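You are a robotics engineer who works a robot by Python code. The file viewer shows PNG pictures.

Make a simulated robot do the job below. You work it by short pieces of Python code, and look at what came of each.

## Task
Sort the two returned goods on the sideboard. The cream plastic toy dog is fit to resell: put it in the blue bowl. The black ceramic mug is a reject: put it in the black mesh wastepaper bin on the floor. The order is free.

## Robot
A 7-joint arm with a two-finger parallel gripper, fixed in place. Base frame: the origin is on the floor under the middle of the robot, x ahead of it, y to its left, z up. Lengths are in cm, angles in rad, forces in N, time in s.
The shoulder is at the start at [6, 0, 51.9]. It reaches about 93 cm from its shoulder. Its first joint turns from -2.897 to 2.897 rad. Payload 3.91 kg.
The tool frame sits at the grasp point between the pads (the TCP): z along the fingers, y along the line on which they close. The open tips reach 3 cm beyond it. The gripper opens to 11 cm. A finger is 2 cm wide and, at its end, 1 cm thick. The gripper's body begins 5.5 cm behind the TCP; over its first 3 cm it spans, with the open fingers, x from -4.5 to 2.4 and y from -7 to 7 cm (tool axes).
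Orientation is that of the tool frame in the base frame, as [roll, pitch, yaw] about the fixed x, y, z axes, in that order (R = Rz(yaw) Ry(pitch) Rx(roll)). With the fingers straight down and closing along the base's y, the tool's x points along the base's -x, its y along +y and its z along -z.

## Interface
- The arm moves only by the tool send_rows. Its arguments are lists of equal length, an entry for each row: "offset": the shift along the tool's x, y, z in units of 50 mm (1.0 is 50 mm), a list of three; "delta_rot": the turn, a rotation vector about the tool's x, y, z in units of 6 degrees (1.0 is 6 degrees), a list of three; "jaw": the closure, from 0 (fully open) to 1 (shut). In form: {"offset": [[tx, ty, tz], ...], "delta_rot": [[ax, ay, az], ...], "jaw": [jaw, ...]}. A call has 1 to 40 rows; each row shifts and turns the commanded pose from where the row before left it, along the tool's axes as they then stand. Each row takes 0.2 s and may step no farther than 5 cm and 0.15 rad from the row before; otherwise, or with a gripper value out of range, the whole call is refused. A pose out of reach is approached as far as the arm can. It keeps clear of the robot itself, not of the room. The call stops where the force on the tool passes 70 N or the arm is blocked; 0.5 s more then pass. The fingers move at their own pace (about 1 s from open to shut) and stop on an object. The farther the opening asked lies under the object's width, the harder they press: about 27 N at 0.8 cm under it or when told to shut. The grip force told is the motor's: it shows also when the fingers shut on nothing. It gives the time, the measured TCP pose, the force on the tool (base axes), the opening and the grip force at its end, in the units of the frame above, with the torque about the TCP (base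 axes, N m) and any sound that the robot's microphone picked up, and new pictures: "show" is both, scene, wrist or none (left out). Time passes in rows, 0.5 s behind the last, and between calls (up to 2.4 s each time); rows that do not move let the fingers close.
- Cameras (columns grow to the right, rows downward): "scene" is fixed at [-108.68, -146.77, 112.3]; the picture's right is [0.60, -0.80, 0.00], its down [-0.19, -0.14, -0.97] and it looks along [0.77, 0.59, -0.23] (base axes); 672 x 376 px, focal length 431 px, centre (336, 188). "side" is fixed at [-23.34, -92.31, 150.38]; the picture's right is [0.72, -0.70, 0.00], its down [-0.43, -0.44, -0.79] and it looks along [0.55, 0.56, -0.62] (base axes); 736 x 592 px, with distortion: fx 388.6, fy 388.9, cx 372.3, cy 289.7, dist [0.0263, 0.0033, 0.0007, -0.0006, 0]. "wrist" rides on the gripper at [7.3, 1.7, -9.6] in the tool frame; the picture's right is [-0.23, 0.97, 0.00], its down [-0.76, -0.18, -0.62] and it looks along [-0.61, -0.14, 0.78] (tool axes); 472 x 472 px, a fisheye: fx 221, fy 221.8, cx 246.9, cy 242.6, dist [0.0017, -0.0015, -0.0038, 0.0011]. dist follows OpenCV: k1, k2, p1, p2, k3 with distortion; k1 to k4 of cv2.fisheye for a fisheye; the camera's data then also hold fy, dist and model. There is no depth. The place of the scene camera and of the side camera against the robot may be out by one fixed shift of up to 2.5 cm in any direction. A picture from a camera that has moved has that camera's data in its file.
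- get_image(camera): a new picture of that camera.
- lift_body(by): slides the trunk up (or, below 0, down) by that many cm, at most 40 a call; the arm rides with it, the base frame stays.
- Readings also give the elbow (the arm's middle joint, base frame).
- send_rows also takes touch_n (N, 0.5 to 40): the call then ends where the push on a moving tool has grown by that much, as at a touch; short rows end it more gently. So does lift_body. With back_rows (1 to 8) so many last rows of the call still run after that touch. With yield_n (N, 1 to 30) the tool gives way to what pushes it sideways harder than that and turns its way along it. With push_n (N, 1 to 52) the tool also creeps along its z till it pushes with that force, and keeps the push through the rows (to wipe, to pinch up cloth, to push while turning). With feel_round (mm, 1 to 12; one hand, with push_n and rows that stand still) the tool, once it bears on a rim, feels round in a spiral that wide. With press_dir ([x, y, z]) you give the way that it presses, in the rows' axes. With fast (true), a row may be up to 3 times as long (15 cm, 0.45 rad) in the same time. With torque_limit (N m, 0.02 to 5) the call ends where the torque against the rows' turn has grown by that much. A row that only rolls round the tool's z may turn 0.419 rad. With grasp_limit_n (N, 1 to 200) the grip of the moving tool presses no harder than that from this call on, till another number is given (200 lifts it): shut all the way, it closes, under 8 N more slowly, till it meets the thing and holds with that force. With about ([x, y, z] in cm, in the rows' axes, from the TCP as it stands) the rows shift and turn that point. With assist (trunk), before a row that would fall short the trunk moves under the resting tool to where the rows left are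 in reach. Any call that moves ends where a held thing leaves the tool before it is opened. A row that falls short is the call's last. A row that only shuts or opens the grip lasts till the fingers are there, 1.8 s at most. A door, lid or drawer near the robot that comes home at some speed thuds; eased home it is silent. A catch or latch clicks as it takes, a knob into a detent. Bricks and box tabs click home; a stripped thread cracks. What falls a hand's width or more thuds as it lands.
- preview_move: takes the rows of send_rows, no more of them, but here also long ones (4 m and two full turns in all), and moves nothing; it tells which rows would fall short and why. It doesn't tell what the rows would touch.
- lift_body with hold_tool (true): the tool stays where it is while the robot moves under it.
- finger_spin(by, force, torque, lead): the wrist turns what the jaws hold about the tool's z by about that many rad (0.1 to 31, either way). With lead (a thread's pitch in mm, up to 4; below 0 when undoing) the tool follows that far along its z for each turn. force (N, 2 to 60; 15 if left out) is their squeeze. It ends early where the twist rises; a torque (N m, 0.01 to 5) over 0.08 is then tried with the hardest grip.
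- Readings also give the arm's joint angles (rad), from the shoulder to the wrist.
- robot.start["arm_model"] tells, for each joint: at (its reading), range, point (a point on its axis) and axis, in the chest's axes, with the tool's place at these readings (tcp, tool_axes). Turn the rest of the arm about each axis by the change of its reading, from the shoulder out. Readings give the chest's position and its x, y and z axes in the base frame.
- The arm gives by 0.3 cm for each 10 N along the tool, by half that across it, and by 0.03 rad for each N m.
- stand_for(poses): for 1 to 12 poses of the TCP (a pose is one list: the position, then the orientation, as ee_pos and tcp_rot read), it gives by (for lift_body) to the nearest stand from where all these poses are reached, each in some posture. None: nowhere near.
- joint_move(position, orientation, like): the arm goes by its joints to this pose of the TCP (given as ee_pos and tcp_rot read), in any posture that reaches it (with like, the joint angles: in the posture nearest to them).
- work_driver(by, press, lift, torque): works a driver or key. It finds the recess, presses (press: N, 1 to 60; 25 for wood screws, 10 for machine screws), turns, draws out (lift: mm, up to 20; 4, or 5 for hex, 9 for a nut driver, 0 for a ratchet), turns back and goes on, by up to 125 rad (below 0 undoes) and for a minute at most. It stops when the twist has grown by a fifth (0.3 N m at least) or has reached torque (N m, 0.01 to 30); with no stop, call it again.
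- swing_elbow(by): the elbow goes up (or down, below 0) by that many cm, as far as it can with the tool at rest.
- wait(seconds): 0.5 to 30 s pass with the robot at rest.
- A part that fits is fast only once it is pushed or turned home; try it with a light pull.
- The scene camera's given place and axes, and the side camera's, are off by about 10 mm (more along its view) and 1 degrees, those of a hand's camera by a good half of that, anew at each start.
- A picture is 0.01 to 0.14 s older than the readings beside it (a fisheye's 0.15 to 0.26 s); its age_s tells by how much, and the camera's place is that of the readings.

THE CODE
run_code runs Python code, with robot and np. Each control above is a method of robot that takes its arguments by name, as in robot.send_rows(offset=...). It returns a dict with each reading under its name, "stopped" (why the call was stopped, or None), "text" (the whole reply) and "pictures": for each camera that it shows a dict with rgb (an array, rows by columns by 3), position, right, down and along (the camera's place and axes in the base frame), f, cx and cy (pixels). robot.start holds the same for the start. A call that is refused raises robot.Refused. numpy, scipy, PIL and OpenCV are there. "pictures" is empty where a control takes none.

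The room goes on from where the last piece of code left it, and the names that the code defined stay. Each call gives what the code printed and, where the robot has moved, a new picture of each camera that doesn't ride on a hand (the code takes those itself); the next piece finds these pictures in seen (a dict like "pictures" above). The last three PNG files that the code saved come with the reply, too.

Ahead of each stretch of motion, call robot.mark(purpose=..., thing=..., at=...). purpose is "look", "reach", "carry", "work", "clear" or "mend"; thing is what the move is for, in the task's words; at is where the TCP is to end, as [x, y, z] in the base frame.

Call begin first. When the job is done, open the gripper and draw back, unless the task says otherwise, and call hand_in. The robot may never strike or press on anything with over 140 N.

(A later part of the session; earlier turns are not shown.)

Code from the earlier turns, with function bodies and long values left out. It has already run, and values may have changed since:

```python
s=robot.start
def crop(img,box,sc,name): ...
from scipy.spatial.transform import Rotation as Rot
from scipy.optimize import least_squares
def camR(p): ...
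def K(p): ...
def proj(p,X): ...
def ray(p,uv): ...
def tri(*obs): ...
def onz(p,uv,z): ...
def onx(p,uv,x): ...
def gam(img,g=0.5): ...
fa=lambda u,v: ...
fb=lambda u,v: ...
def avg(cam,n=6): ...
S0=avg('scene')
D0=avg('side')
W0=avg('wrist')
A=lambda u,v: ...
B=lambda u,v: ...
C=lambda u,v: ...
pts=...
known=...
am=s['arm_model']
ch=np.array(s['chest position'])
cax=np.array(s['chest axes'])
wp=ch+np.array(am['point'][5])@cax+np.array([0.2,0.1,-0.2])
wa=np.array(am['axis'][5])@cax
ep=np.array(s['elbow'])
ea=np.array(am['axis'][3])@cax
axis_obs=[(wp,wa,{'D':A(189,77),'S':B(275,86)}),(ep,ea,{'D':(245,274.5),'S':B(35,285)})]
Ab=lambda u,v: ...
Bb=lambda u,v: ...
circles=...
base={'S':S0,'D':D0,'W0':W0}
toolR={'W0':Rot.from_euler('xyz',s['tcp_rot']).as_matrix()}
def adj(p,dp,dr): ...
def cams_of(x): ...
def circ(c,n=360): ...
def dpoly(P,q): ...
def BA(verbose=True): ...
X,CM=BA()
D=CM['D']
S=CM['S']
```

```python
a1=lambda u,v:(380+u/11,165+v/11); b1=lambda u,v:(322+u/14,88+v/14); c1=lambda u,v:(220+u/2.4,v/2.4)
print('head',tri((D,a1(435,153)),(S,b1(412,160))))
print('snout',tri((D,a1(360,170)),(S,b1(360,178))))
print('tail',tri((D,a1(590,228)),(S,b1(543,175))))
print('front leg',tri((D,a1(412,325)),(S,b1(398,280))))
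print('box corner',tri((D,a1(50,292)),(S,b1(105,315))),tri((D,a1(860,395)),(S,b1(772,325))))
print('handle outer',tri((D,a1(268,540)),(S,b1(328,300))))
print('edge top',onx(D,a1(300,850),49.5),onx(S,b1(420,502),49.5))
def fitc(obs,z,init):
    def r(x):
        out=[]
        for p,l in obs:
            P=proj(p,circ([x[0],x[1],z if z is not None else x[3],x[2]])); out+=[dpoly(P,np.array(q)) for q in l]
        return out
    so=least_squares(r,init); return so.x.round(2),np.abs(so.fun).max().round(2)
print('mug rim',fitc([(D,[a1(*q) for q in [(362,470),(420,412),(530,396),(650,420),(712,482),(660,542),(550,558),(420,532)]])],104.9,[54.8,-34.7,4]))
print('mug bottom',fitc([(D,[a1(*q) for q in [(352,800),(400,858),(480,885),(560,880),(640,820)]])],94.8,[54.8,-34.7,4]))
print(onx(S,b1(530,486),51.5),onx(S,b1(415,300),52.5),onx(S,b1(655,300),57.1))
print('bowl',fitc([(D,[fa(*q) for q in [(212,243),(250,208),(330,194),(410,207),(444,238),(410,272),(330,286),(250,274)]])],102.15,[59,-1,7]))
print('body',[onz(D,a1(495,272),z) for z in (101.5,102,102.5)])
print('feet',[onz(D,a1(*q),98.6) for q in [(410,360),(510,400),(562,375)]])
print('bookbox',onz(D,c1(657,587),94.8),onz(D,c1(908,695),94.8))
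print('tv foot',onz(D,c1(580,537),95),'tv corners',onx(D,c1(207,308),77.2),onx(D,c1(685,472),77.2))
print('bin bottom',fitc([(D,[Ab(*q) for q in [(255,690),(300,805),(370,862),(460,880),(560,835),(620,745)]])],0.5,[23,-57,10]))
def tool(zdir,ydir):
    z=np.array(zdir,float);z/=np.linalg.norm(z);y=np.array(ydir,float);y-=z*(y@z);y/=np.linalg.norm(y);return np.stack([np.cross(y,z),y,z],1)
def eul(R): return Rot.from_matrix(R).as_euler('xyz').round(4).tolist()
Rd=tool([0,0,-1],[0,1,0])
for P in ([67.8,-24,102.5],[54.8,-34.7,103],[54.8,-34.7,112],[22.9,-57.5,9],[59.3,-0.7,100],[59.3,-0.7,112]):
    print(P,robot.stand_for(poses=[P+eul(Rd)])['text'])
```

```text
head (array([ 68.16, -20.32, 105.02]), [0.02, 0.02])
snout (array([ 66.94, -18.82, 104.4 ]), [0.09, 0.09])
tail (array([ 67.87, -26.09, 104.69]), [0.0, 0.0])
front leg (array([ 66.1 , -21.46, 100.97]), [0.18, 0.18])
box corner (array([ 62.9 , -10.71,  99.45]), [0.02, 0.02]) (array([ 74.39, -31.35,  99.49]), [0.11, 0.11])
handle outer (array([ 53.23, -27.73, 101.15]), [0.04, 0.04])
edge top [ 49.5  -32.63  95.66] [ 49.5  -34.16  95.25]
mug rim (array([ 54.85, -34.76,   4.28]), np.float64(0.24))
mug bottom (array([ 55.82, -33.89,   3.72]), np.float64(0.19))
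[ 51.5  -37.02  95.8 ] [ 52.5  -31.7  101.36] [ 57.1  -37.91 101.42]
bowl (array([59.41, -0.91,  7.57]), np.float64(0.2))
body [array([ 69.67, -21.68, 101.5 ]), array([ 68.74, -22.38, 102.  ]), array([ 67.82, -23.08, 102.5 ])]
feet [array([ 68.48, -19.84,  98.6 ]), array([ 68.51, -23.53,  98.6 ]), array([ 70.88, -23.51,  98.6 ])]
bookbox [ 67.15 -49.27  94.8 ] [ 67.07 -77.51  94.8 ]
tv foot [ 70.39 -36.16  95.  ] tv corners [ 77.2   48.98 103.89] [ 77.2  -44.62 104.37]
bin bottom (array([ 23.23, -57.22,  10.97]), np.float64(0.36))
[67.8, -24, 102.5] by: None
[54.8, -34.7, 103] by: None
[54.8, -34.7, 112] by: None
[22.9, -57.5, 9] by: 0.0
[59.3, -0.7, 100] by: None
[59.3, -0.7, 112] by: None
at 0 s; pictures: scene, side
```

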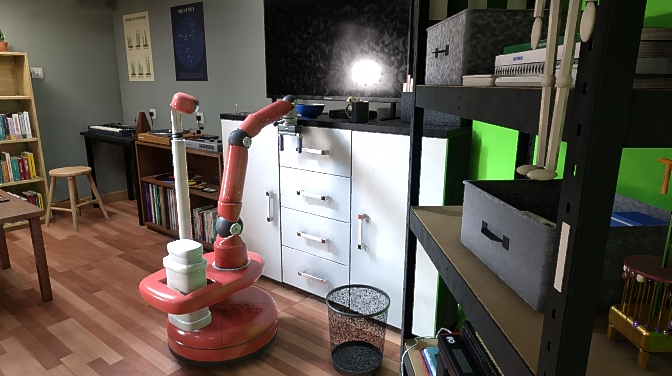

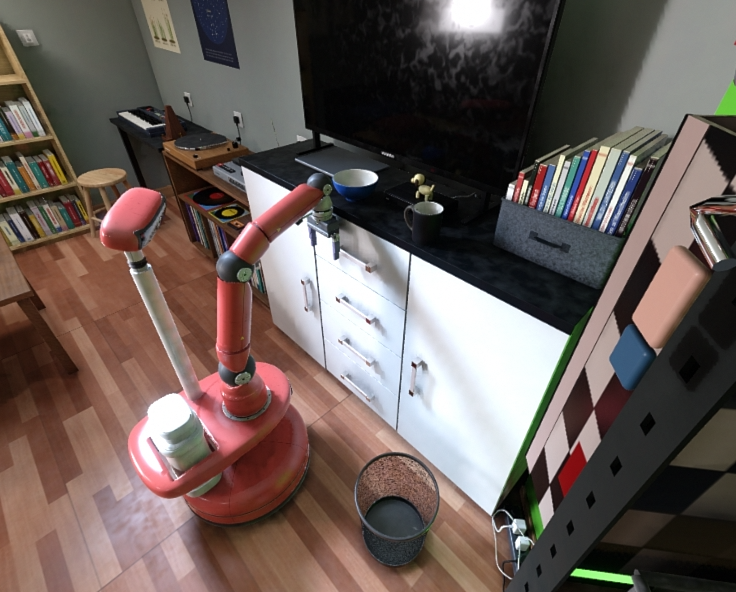

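```python
from scipy.spatial.transform import Slerp
from scipy.special import comb
def hand(az,pitch,roll=0):
    a=np.radians(az);p=np.radians(pitch)
    R=tool([np.cos(a)*np.cos(p),np.sin(a)*np.cos(p),-np.sin(p)],[-np.sin(a),np.cos(a),0])
    return R@Rot.from_rotvec([0,0,np.radians(roll)]).as_matrix()
def pose_of(r): return np.array(r['ee_pos'],float),Rot.from_euler('xyz',r['tcp_rot']).as_matrix()
def bez(cp,t):
    cp=np.array(cp,float);n=len(cp)-1;t=np.atleast_1d(t)[:,None]
    return sum(comb(n,i)*t**i*(1-t)**(n-i)*cp[i] for i in range(n+1))
def timed(P,Rs,v=3.5,w=0.11,ramp=3,nmin=3):
    d=np.maximum(np.linalg.norm(np.diff(P,axis=0),axis=1)/v,(Rs[:-1].inv()*Rs[1:]).magnitude()/w)
    c=np.concatenate([[0],np.cumsum(d+1e-9)]);n=nmin
    while True:
        i=np.arange(n);sp=np.minimum(1,np.minimum((i+1)/(ramp+1),(n-i)/(ramp+1)))
        if sp.sum()>=c[-1]:break
        n+=1
    u=np.clip(np.cumsum(sp)/sp.sum()*c[-1],0,c[-1])
    Ro=Slerp(c,Rs)(u).as_matrix()
    return [(np.array([np.interp(x,c,P[:,k]) for k in range(3)]),Ro[j]) for j,x in enumerate(u)]
def path(cp,Rl,tk=None,**kw):
    t=np.linspace(0,1,301);tk=np.linspace(0,1,len(Rl)) if tk is None else tk
    return timed(bez(cp,t),Slerp(tk,Rot.from_matrix(np.array(Rl)))(t),**kw)
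def rows(start,poses,j0,j1=None):
    p,R=start;off=[];dr=[]
    for q,Q in poses:
        off.append((R.T@(q-p)/5).tolist());dr.append((Rot.from_matrix(R.T@Q).as_rotvec()/np.radians(6)).tolist());p,R=q,Q
    j1=j0 if j1 is None else j1
    return dict(offset=off,delta_rot=dr,jaw=np.linspace(j0,j1,len(poses)+1)[1:].tolist())
def fk(q,chest):
    Rm=np.eye(3);t=np.zeros(3);J=[]
    for i in range(7):
        a=Rm@np.array(am['axis'][i]);p=Rm@np.array(am['point'][i])+t;J.append(p+chest)
        Q=Rot.from_rotvec(a/np.linalg.norm(a)*(q[i]-am['at'][i])).as_matrix();Rm=Q@Rm;t=Q@(t-p)+p
    return Rm@np.array(am['tcp'])+t+chest,Rm@np.array(am['tool_axes']).T,np.array(J)
for q4 in (0.035,0.15,0.25,0.35,0.5,0.6,0.7):
    q=list(am['at']);q[3]=q4;J=fk(q,np.zeros(3))[2];print(q4,np.linalg.norm(J[5]-J[1]).round(2))
cur=pose_of(s)
R1=hand(0,32)
P1=path([cur[0],[39.5,-1.5,85],[40,-14,93],[42,-19,98]],[cur[1],R1])
hp=np.array([[x,y,z] for x in(-4.5,2.4) for y in(-7,7) for z in(-5.5,-10)]+[[x,y,3] for x in(-1,1) for y in(-6.5,6.5)])
for p,R in P1:
    Wp=hp@R.T+p; print(p.round(1),'max x body',Wp[:8,0].max().round(1),'tips',Wp[8:,0].max().round(1),'wrist',(p-20.5*R[:,2]).round(1))
rw1=rows(cur,P1,0,0.3)
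print(robot.preview_move(**rw1)['text'])
for nm,G,R,ext in [('dog',[67.9,-23.1,102.7],hand(0,pp),1.8) for pp in(28,32,35)]+[('bowl',[59.4,-0.9,108],hand(0,pp),1.8) for pp in(40,45,50)]+[('mug',[54.85,-34.76,103.5],hand(-42,pp),0.5) for pp in(40,44,48)]:
    p=np.array(G)-ext*R[:,2];print(nm,np.linalg.norm(p-20.5*R[:,2]-[6,0,63.5]).round(1),robot.stand_for(poses=[p.tolist()+eul(R)])['text'])
```

```text
0.035 72.12
0.15 72.36
0.25 72.38
0.35 72.22
0.5 71.64
0.6 71.03
0.7 70.25
[44.6 -0.5 83.2] max x body 49.0 tips 45.7 wrist [ 44.1  -0.5 103.6]
[43.8 -0.8 83.5] max x body 47.9 tips 45.1 wrist [ 42.3  -0.8 104. ]
[42.9 -1.6 84.3] max x body 46.5 tips 44.4 wrist [ 39.8  -1.6 104.5]
[41.9 -3.1 85.5] max x body 44.9 tips 43.6 wrist [ 36.8  -3.1 105.3]
[41.2 -4.9 86.9] max x body 43.6 tips 43.2 wrist [ 34.1  -4.9 106.1]
[40.8 -7.1 88.5] max x body 42.4 tips 43.0 wrist [ 31.8  -7.1 106.9]
[40.6 -9.4 90.2] max x body 41.5 tips 43.1 wrist [ 29.8  -9.4 107.7]
[ 40.6 -11.8  92. ] max x body 40.8 tips 43.3 wrist [ 28.1 -11.8 108.3]
[ 40.9 -14.1  93.8] max x body 40.3 tips 43.6 wrist [ 26.7 -14.1 108.7]
[ 41.2 -16.3  95.6] max x body 40.0 tips 44.1 wrist [ 25.7 -16.3 108.9]
[ 41.6 -17.8  96.8] max x body 39.8 tips 44.6 wrist [ 25.1 -17.8 109. ]
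[ 41.9 -18.6  97.6] max x body 39.7 tips 44.9 wrist [ 24.7 -18.6 108.9]
[ 42. -19.  98.] max x body 39.7 tips 45.1 wrist [ 24.6 -19.  108.9]
every row is in reach
dog 69.2 by: None
dog 70.6 by: None
dog 71.7 by: None
bowl 69.1 by: None
bowl 71.1 by: None
bowl 72.9 by: None
mug 69.3 by: None
mug 70.7 by: None
mug 72.2 by: None
at 0 s; pictures: scene, side
```

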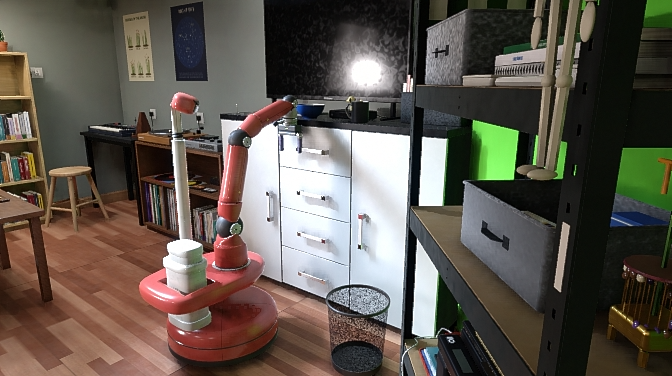

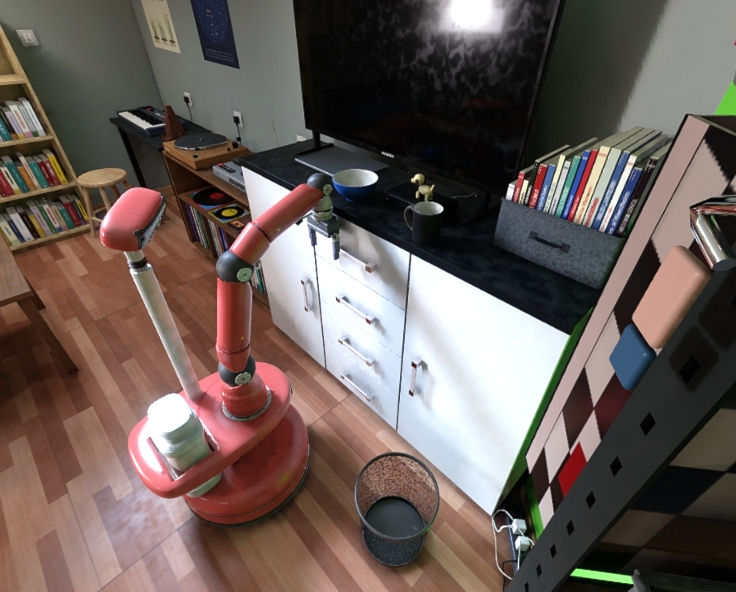

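```python
def prev_to(p,R,dz=0):
    P=path([P1[-1][0],np.array(p)-[0,0,dz]],[R1,R],v=4.9,w=0.14,ramp=0)
    return robot.preview_move(**rows(cur,P1+P,0))['text']
for nm,G,az,pps,ext in [('dog',[67.9,-23.1,102.7],0,(10,15,20,24,28,32,35),1.8),('mug',[54.85,-34.76,103.5],-42,(25,30,35,40,44,48),0.5)]:
  for pp in pps:
    R=hand(az,pp);p=np.array(G)-ext*R[:,2]
    print(nm,pp,np.linalg.norm(p-20.5*R[:,2]-[6,0,63.5]).round(1),robot.stand_for(poses=[p.tolist()+eul(R)])['text'],'|',prev_to(p,R,11.6))
```

```text
dog 10 63.1 by: 10.0 | every row is in reach
dog 15 64.7 by: 10.0 | every row is in reach
dog 20 66.4 by: 10.0 | every row is in reach
dog 24 67.7 by: None | every row is in reach
dog 28 69.2 by: None | every row is in reach
dog 32 70.6 by: None | every row is in reach
dog 35 71.7 by: None | every row is in reach
mug 25 63.9 by: 10.0 | every row is in reach
mug 30 65.6 by: 10.0 | every row is in reach
mug 35 67.5 by: 10.0 | every row is in reach
mug 40 69.3 by: None | every row is in reach
mug 44 70.7 by: None | every row is in reach
mug 48 72.2 by: None | every row is in reach
at 0 s; pictures: scene, side
```

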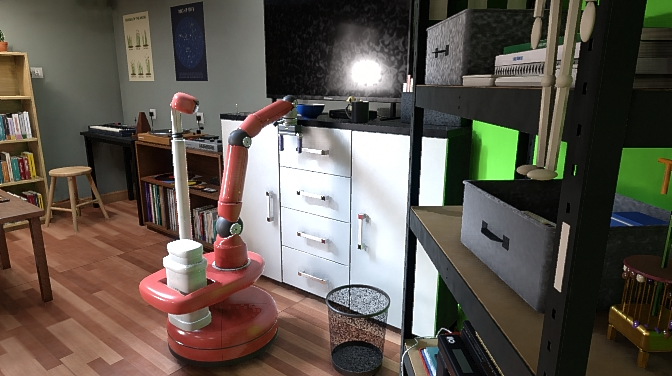

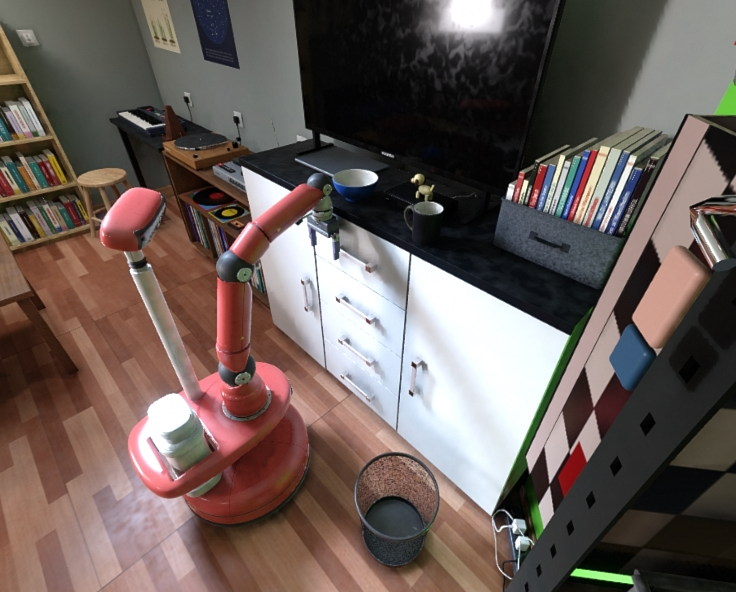

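```python
R1=hand(-5,28)
P1=path([cur[0],[39.5,-1.5,85],[40,-12,93],[42.5,-16,98]],[cur[1],R1])
rw1=rows(cur,P1,0)
print(robot.preview_move(**rw1)['text'])
robot.mark(purpose='reach',thing='cream plastic toy dog',at=[42.5,-16,109.5])
r=robot.send_rows(**rw1); print(r['text'])
def err(r,pose):
    p,R=pose_of(r); return (p-pose[0]).round(2),Rot.from_matrix(R@pose[1].T).as_rotvec().round(4)
print(err(r,P1[-1]))
r1=r;W1=avg('wrist');D1=avg('side');S1=avg('scene')
if not r['stopped']:
    r=robot.lift_body(by=r['trunk travel left (down, up)'][1]-0.05); print(r['text'])
    r2=r;W2=avg('wrist');D2=avg('side');S2=avg('scene')
    crop(gam(W1['rgb'],0.7),(0,0,472,472),2,'a.png');crop(gam(W2['rgb'],0.7),(0,0,472,472),2,'b.png')
    crop(gam(S2['rgb'],0.7),(230,30,400,150),7,'c.png')
```

```text
every row is in reach
t: 3.0
ee_pos: [42.29, -15.82, 98.12]
tcp_rot: [-3.138, 1.08, 3.057]
force: [0.1, 0.1, 0.2]
wrist_torque: [-0.01, 0.0, 0.02]
finger_gap: 10.98
grip_force: 0.0
joint angles: [0.265, -0.278, -0.244, 1.375, 0.38, 1.047, -0.463]
elbow: [-0.6, 0.91, 88.81]
joints allow a turn about the tool's z of: [3.665, -3.316]
trunk travel left (down, up): [-7.4, 11.6]
chest position: [-0.04, 0.08, 51.89]
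chest axes: [[1.0, 0.0, -0.0001], [0.0, 1.0, -0.0006], [0.0001, 0.0006, 1.0]]
(array([-0.21,  0.18,  0.12]), array([-0.0015,  0.0022, -0.0005]))
t: 4.8
ee_pos: [42.27, -15.84, 109.54]
tcp_rot: [-3.138, 1.08, 3.057]
force: [-1.1, 0.3, 1.1]
wrist_torque: [-0.01, 0.01, 0.02]
finger_gap: 10.98
grip_force: 0.1
joint angles: [0.278, -0.281, -0.236, 1.386, 0.386, 1.04, -0.468]
elbow: [-0.64, 0.85, 100.42]
trunk travel left (down, up): [-19.0, 0.0]
chest position: [-0.15, -0.02, 63.6]
chest axes: [[1.0, 0.0, 0.0001], [0.0, 1.0, -0.0006], [-0.0001, 0.0006, 1.0]]
at 5 s; pictures: scene, side, a.png, b.png, c.png
```

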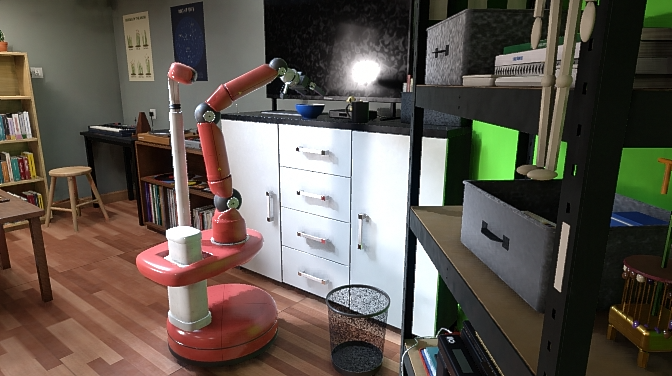

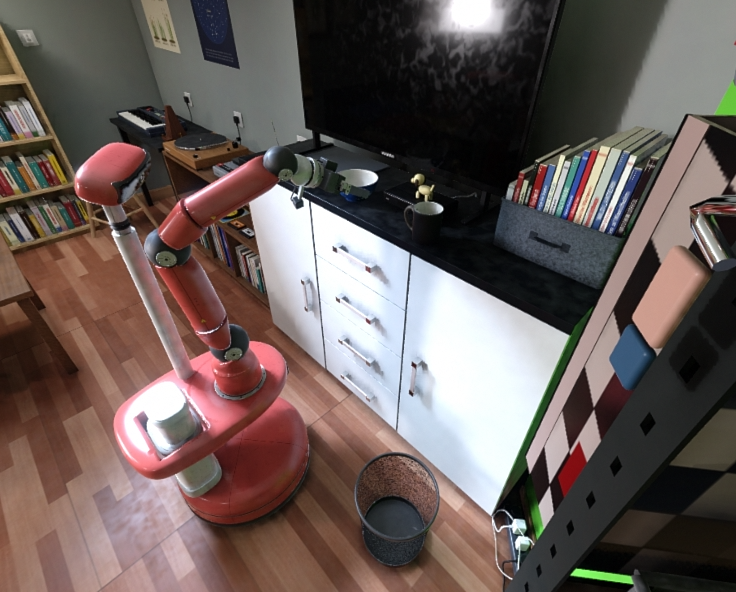

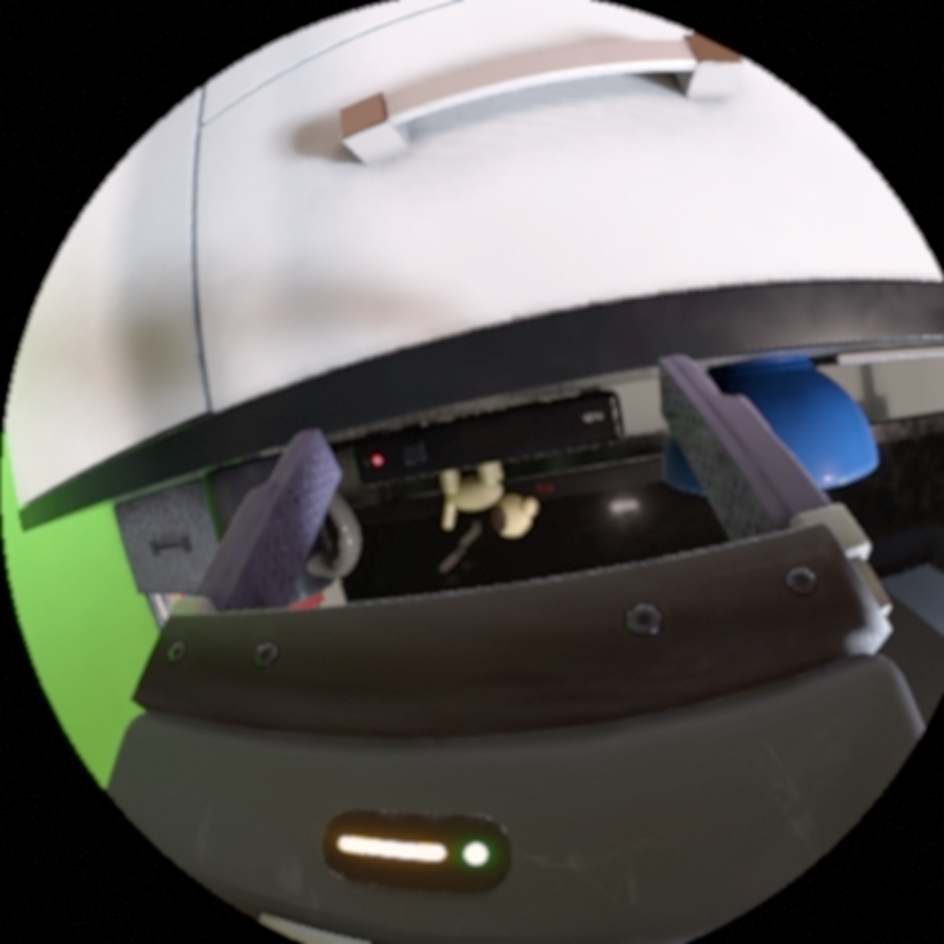

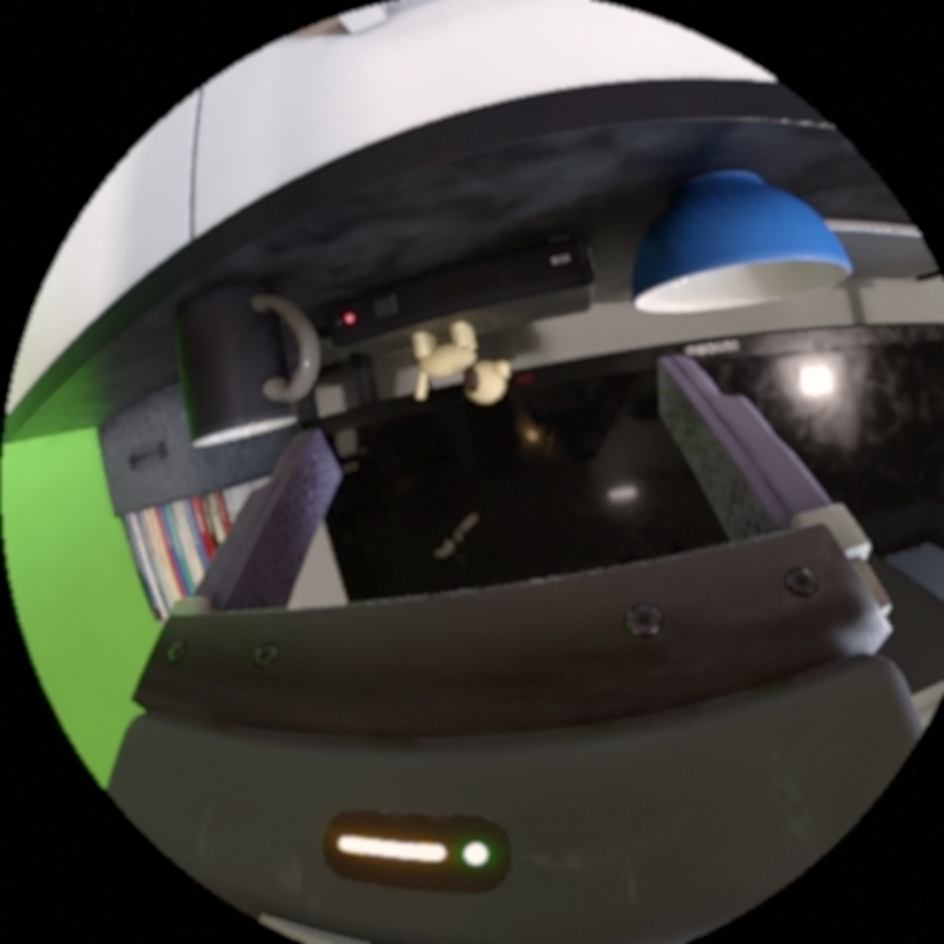

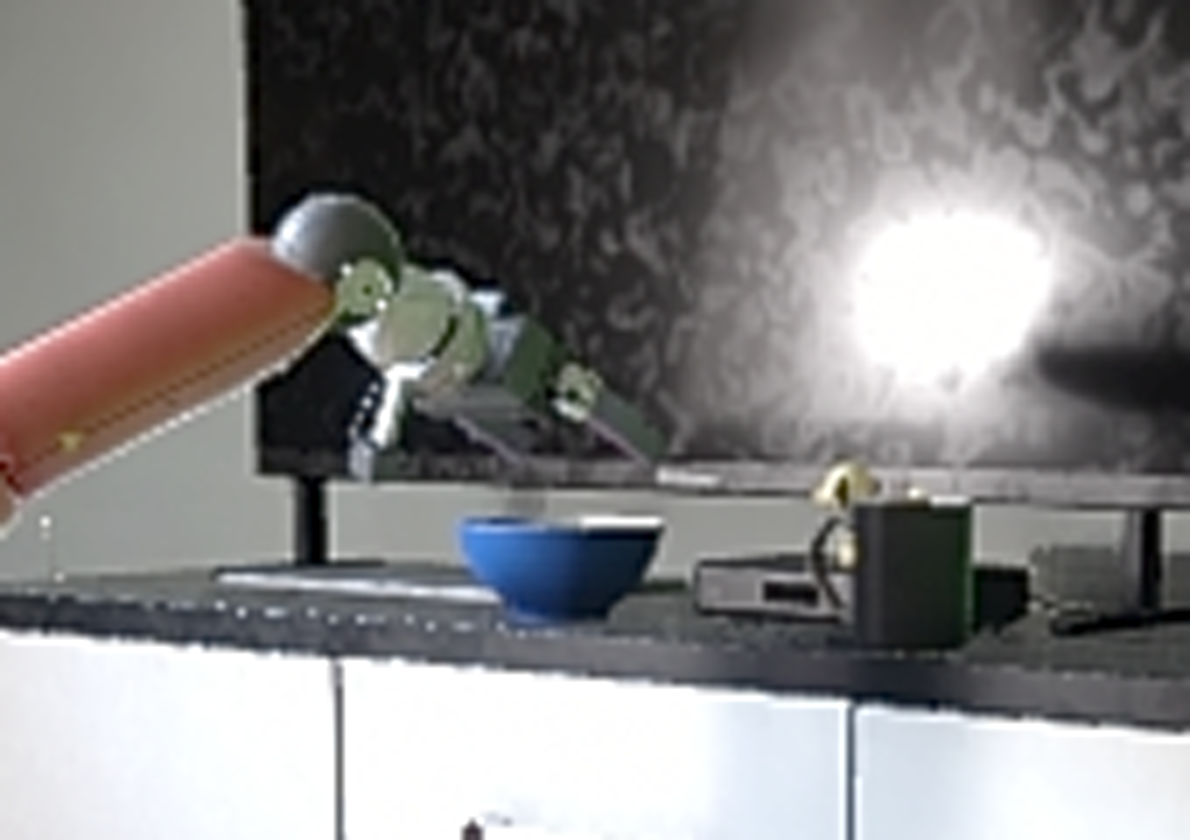

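```python
crop(gam(W1['rgb'],0.7),(140,180,330,300),6,'a.png')
crop(gam(W2['rgb'],0.6),(75,110,305,235),6,'b.png')
crop(gam(D2['rgb'],0.7),(250,130,400,230),8,'c.png')
for nm,Xp in [('head',[68.1,-20.4,105]),('tail',[67.87,-26.09,104.69])]:
    print(nm,(proj(W1,Xp)-[140,180])*6,(proj(W2,Xp)-[75,110])*6)
```

```text
head [[707.00524067 434.07648964]] [[1012.56866331  470.96422326]]
tail [[521.61878723 453.95553413]] [[824.6822099  503.06773271]]
at 5 s; pictures: a.png, b.png, c.png
```

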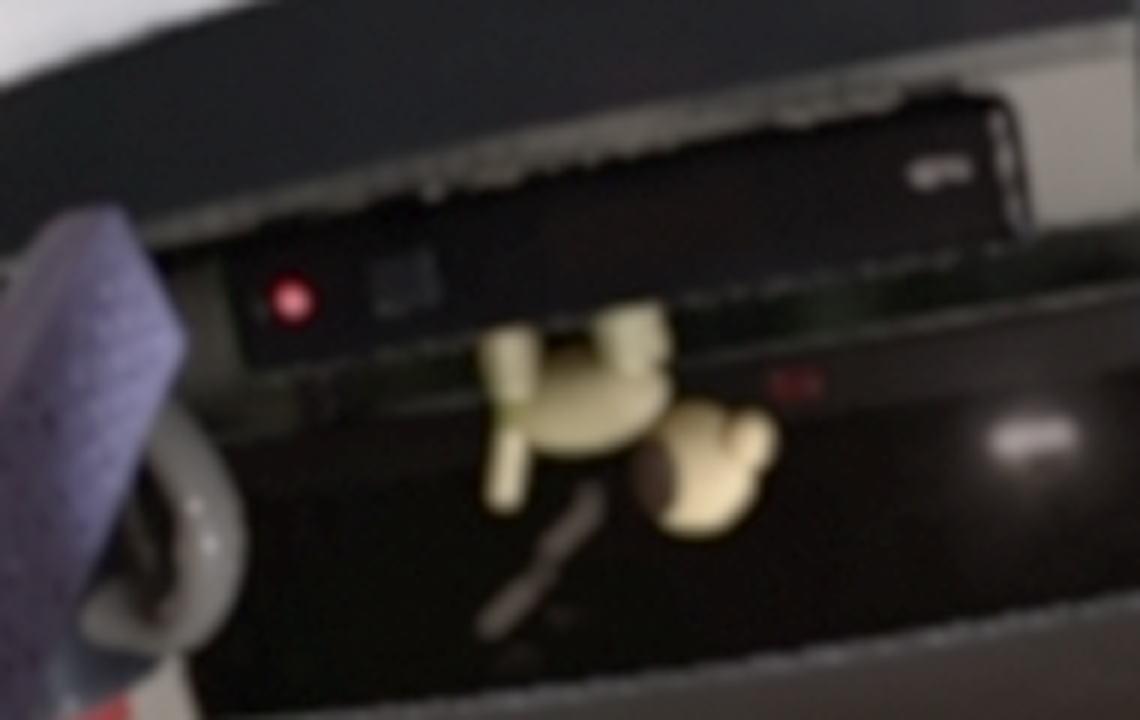

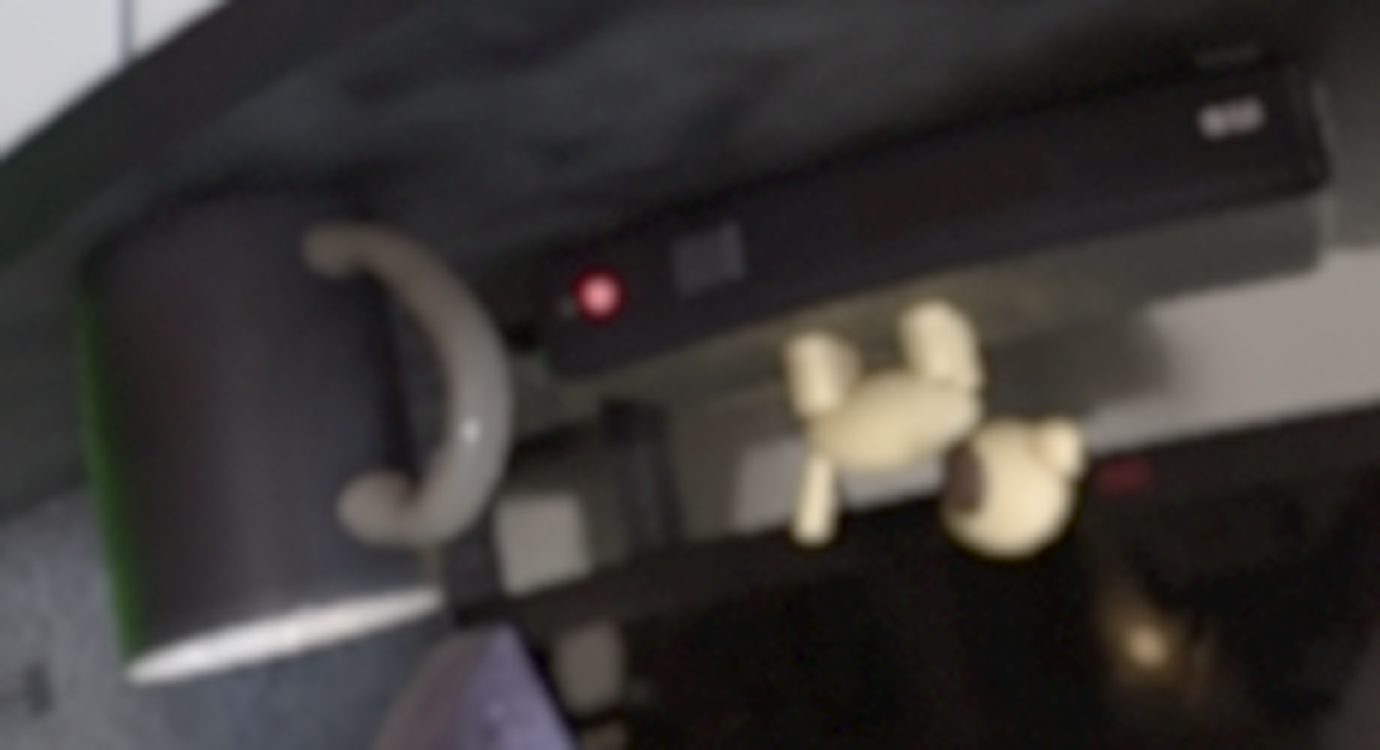

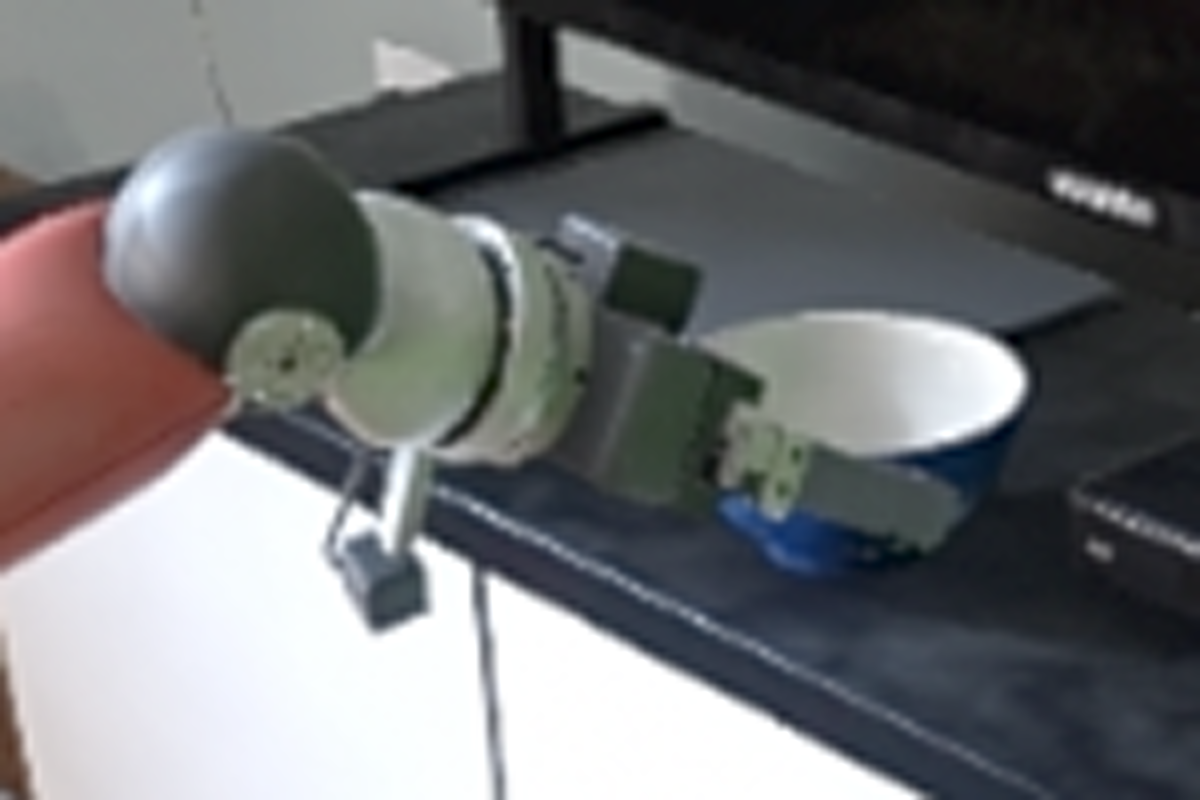

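```python
w1=lambda u,v:(140+u/6,180+v/6); w2=lambda u,v:(75+u/6,110+v/6); h=lambda u,v:(u/2,v/2)
base['W1']=W1;base['W2']=W2;toolR['W1']=pose_of(r1)[1];toolR['W2']=pose_of(r2)[1]
pts['doghead']={'D':a1(435,153),'S':b1(410,160),'W1':w1(700,470),'W2':w2(1008,488)}
pts['tail']={'D':a1(590,228),'S':b1(543,175),'W1':w1(504,497),'W2':w2(815,528)}
pts['snout']={'D':a1(362,170),'S':b1(362,178),'W1':w1(750,437),'W2':w2(1058,445)}
pts['body']={'D':a1(497,273),'W1':w1(588,402),'W2':w2(893,420)}
pts['ear']={'D':a1(402,197),'S':b1(398,172),'W1':w1(652,478),'W2':w2(962,480)}
pts['boxlogo']={'D':a1(82,370),'S':b1(140,375),'W1':w1(938,173),'W2':w2(1232,117)}
pts['led']={'W1':w1(291,299),'W2':w2(597,294)}
pts['tvled']={'D':a1(580,57),'W1':w1(796,384),'W2':w2(1120,474)}
pts['logo']['W2']=h(712,348)
pts['GtopR'].update({'W1':h(210,412),'W2':h(193,241)})
pts['H1R']['W1']=h(364,116);pts['G12R']['W1']=h(201,127)
circles['mugrim']={'init':[54.85,-34.76,104.9,4.2],'obs':{'D':[a1(*q) for q in [(362,470),(420,412),(530,396),(650,420),(712,482),(660,542),(550,558),(420,532)]],'W2':[w2(*q) for q in [(128,672),(200,678),(300,652),(400,620),(444,597),(380,590),(280,612),(180,642)]]}}
circles['bowlrim']={'init':[59.4,-0.9,102.15,7.5],'obs':{'D':[fa(*q) for q in [(212,243),(250,208),(330,194),(410,207),(444,238),(410,272),(330,286),(250,274)]],'W2':[h(*q) for q in [(634,301),(680,312),(760,304),(820,287),(851,270),(800,260),(730,267),(670,282)]]}}
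p2,R2=pose_of(r2)
known.append(('D',p2+R2@[0,-6.3,3],(250+948/8,130+525/8),1))
for k,rr in(('W1',r1),('W2',r2)):
    p_,R_=pose_of(rr)
    for t_,uv in [([1,5.49,3],C(1048,383)),([-1,5.49,3],C(1052,475)),([1,-5.49,3],C(450,507)),([-1,-5.49,3],C(491,583))]: known.append((k,p_+R_@t_,uv,2))
axis_obs.append((p2-20.5*R2[:,2],R2@Rot.from_rotvec([0,0,-r2['joint angles'][6]]).as_matrix()@[0,1,0],{'D':(250+287/8,130+360/8),'S':(230+366/7,30+290/7)}))
X,CM=BA()
D=CM['D'];S=CM['S']
print('feet',[onz(CM['W2'],w2(*q),99.4) for q in[(810,335),(930,303)]])
print('handle',tri((D,a1(268,540)),(S,b1(328,300)),(CM['W2'],w2(505,420))))
print('handle attach',tri((D,a1(355,455)),(CM['W2'],w2(365,505)),(CM['W1'],w1(105,615))))
```

```text
rms 0.6786651854399313 max 3.6593396537755196
[ 0.511 -0.053  1.822  0.04  -0.303  0.357 -0.012  0.     0.011  0.136  0.281  0.085 -0.007 -0.005  0.002 -0.486  0.057  0.503  0.007  0.006 -0.004 -3.171
 -5.109 -3.32 ]
H1R [ 47.1  -19.45  81.49]
H1L [46.98 -3.05 81.46]
H2L [46.95 -3.18 59.28]
H2R [ 47.04 -19.52  59.3 ]
H3L [46.92 -3.3  37.21]
H3R [ 47.02 -19.63  37.23]
H4L [46.95 -3.31 15.07]
H4R [ 47.   -19.68  15.06]
DLt [46.96 19.49 54.71]
DLb [46.97 19.47 40.  ]
DRt [ 46.97 -41.38  54.6 ]
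DRb [ 46.96 -41.45  39.9 ]
G12R [ 50.14 -33.53  70.97]
G12L [49.79 12.6  70.87]
GtopR [ 50.07 -33.58  92.78]
doghead [ 67.49 -20.58 105.63]
logo [ 76.58   1.43 105.25]
bowlc [ 58.95  -0.81 102.6 ]
mugc [ 54.56 -34.75 105.5 ]
tail [ 67.12 -26.39 105.45]
snout [ 66.69 -18.82 104.8 ]
body [ 67.21 -23.38 103.11]
ear [ 65.36 -21.37 105.22]
boxlogo [ 62.14 -12.57  98.2 ]
led [ 61.9  -29.11  98.39]
tvled [ 76.53 -18.53 105.36]
binrim [ 22.79 -57.79  28.49  12.54]
mugrim [ 54.33 -35.04 105.62   4.26]
bowlrim [ 58.63  -1.39 102.92   7.41]
feet [array([ 69.69, -26.13,  99.4 ]), array([ 69.65, -22.22,  99.4 ])]
handle (array([ 53.49, -27.4 , 101.97]), [0.55, 0.33, 0.86])
handle attach (array([ 53.14, -30.52, 103.98]), [0.87, 0.38, 0.5])
at 5 s; pictures: none, as the robot has not moved
```

```python
Rg=hand(2,28,-14); G=np.array([67.35,-20.3,105.65])
cur=pose_of(r)
pre=G-7.5*Rg[:,2]
P=path([cur[0],[50,-19.5,111],pre-3*Rg[:,2],pre],[cur[1],Rg],v=3)
rw=rows(cur,P,0,0.41)
print(robot.preview_move(**rw)['text'])
robot.mark(purpose='reach',thing='cream plastic toy dog',at=(G-1.5*Rg[:,2]).round(1).tolist())
r=robot.send_rows(**rw);print(r['text'],err(r,P[-1]));cmd=P[-1]
r3=r;W3=avg('wrist');D3=avg('side');S3=avg('scene')
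crop(gam(W3['rgb'],0.7),(0,0,472,472),2,'a.png')
crop(gam(W3['rgb'],0.8),(150,130,330,280),6,'b.png')
crop(gam(D3['rgb'],0.7),(340,140,470,240),9,'c.png')
```

```text
every row is in reach
t: 7.9
ee_pos: [60.75, -20.58, 109.37]
tcp_rot: [-2.719, 1.031, -2.628]
force: [0.5, 0.1, 0.1]
wrist_torque: [0.01, 0.01, -0.01]
finger_gap: 6.52
grip_force: 0.1
joint angles: [0.333, 0.295, -0.332, 0.756, 0.707, 1.182, -0.82]
elbow: [19.08, -5.99, 98.36]
joints allow a turn about the tool's z of: [3.84, -2.269]
trunk travel left (down, up): [-19.0, 0.0]
chest position: [0.09, 0.03, 63.53]
chest axes: [[1.0, 0.0, -0.0017], [0.0, 1.0, 0.0], [0.0017, 0.0, 1.0]] (array([ 0.02, -0.05,  0.2 ]), array([ 0.003 , -0.0007, -0.0057]))
at 8 s; pictures: scene, side, a.png, b.png, c.png
```

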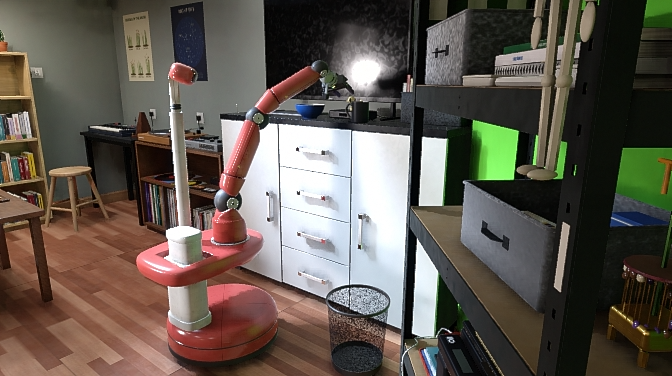

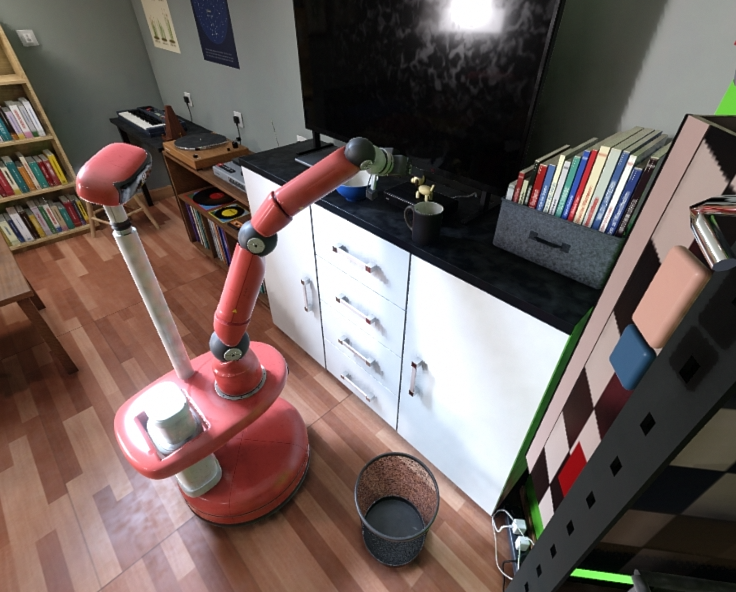

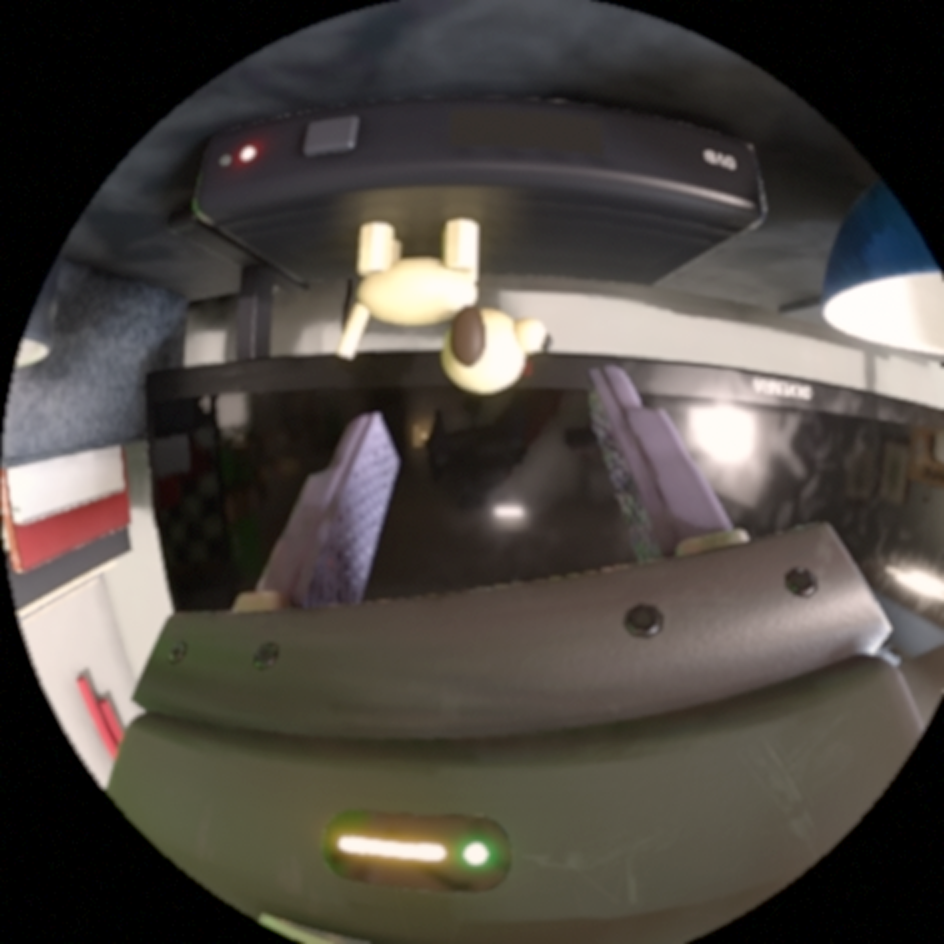

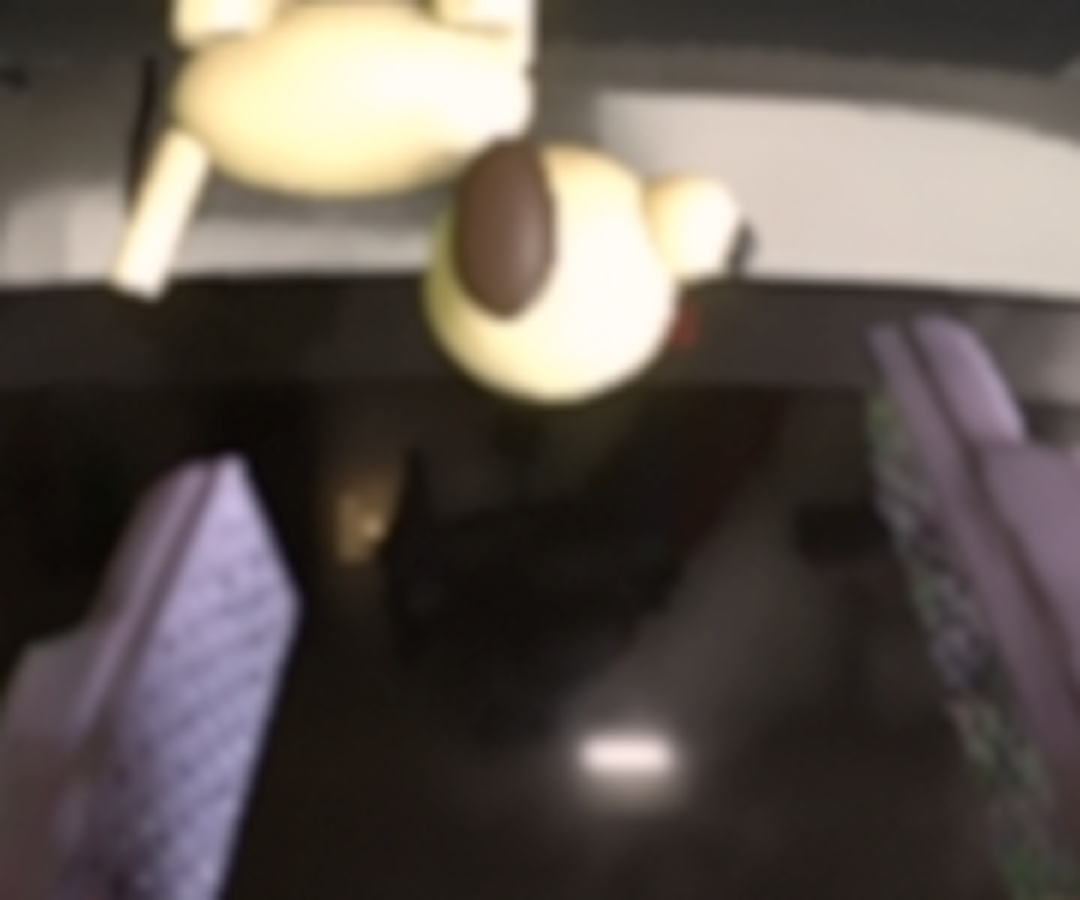

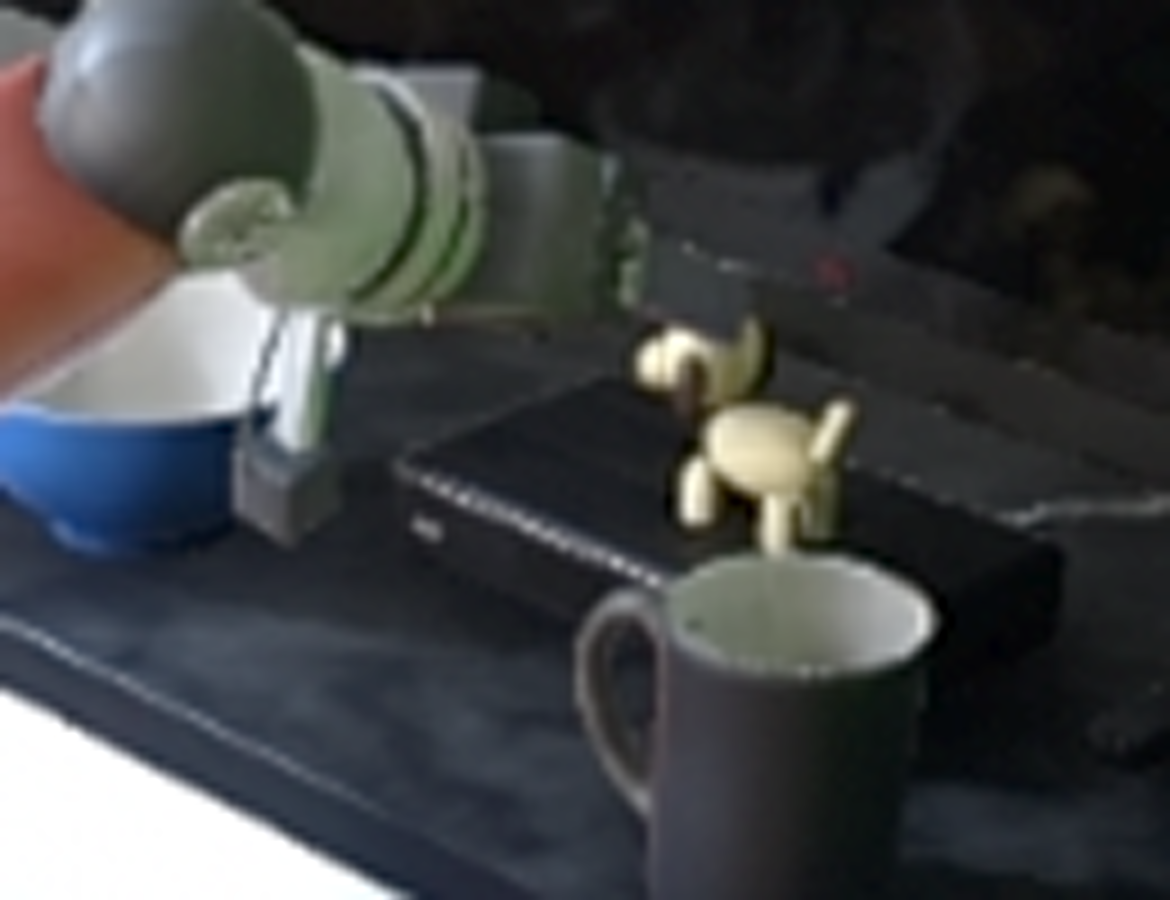

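```python
w3=lambda u,v:(150+u/6,130+v/6)
base['W3']=W3;toolR['W3']=pose_of(r3)[1]
pts['doghead']['W3']=w3(552,274);pts['snout']['W3']=w3(688,229);pts['body']['W3']=w3(352,100);pts['tail']['W3']=w3(143,275);pts['ear']['W3']=w3(503,229)
pts['led']['W3']=h(248,153);pts['boxlogo']['W3']=h(720,159);pts['logo']['W3']=h(783,389)
pts['legFL']={'D':a1(412,325),'S':b1(398,283),'W3':h(460,245),'W2':w2(932,342)}
pts['legHL']={'D':(340+778/9,140+525/9),'W3':h(375,249),'W2':w2(814,372)}
p_,R_=pose_of(r3)
for t_,uv in [([1,3.26,3],w3(868,330)),([1,-3.26,3],w3(241,454)),([-1,-3.26,3],w3(302,600))]: known.append(('W3',p_+R_@t_,uv,2))
X,CM=BA()
def getp(n): 
    o=21+len(axis_obs);i=list(pts).index(n);return X[o+3*i:o+3*i+3]
for n in('doghead','snout','body','tail','ear','legFL','legHL'): print(n,(R_.T@(getp(n)-p_)).round(2))
d=np.linalg.norm(getp('doghead')-CM['W3']['position']);print('head r',d*np.sin(127/6/221),'snout r',d*52/6/221,'body',d*178/6/221,d*96/6/221)
```

```text
rms 0.6894869918111098 max 3.9940611703449096
[ 0.253  0.027  2.136 -0.1   -0.235  0.473 -0.012  0.003  0.008  0.194  0.246  0.023 -0.008 -0.003 -0.001 -0.611  0.086  0.524  0.007  0.011 -0.003 -3.255
 -4.999 -3.222]
H1R [ 47.13 -19.44  81.44]
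H1L [47.02 -3.04 81.42]
H2L [46.94 -3.18 59.17]
H2R [ 47.   -19.54  59.19]
H3L [46.87 -3.28 37.05]
H3R [ 46.94 -19.64  37.07]
H4L [46.89 -3.29 14.84]
H4R [ 46.9  -19.68  14.83]
DLt [46.94 19.49 54.64]
DLb [46.94 19.47 39.88]
DRt [ 46.82 -41.46  54.52]
DRb [ 46.81 -41.53  39.77]
G12R [ 50.15 -33.55  70.87]
G12L [49.85 12.61 70.77]
GtopR [ 50.11 -33.6   92.73]
doghead [ 67.62 -20.66 105.43]
logo [ 77.     1.5  105.09]
bowlc [ 59.14  -0.76 102.52]
mugc [ 54.65 -34.77 105.43]
tail [ 67.36 -26.35 105.31]
snout [ 66.87 -18.91 104.76]
body [ 67.32 -23.43 102.97]
ear [ 65.51 -21.33 105.09]
boxlogo [ 62.27 -12.59  98.13]
led [ 62.18 -29.13  98.3 ]
tvled [ 76.73 -18.57 105.25]
legFL [ 66.02 -21.65 101.31]
legHL [ 66.3  -25.07 101.23]
binrim [ 22.49 -57.85  28.46  12.55]
mugrim [ 54.67 -34.88 105.43   4.28]
bowlrim [ 58.73  -1.39 102.91   7.42]
doghead [ 0.32 -0.22  7.91]
snout [0.8  1.72 7.61]
body [ 3.27 -2.34  8.73]
tail [ 1.98 -5.67  7.59]
ear [ 1.73 -0.5   6.19]
legFL [ 4.83 -0.09  8.41]
legHL [ 5.64 -3.41  8.59]
head r 1.7433675102362398 snout r 0.7149122711249442 body 2.447199697312309 1.319838038999897
at 8 s; pictures: none, as the robot has not moved
```

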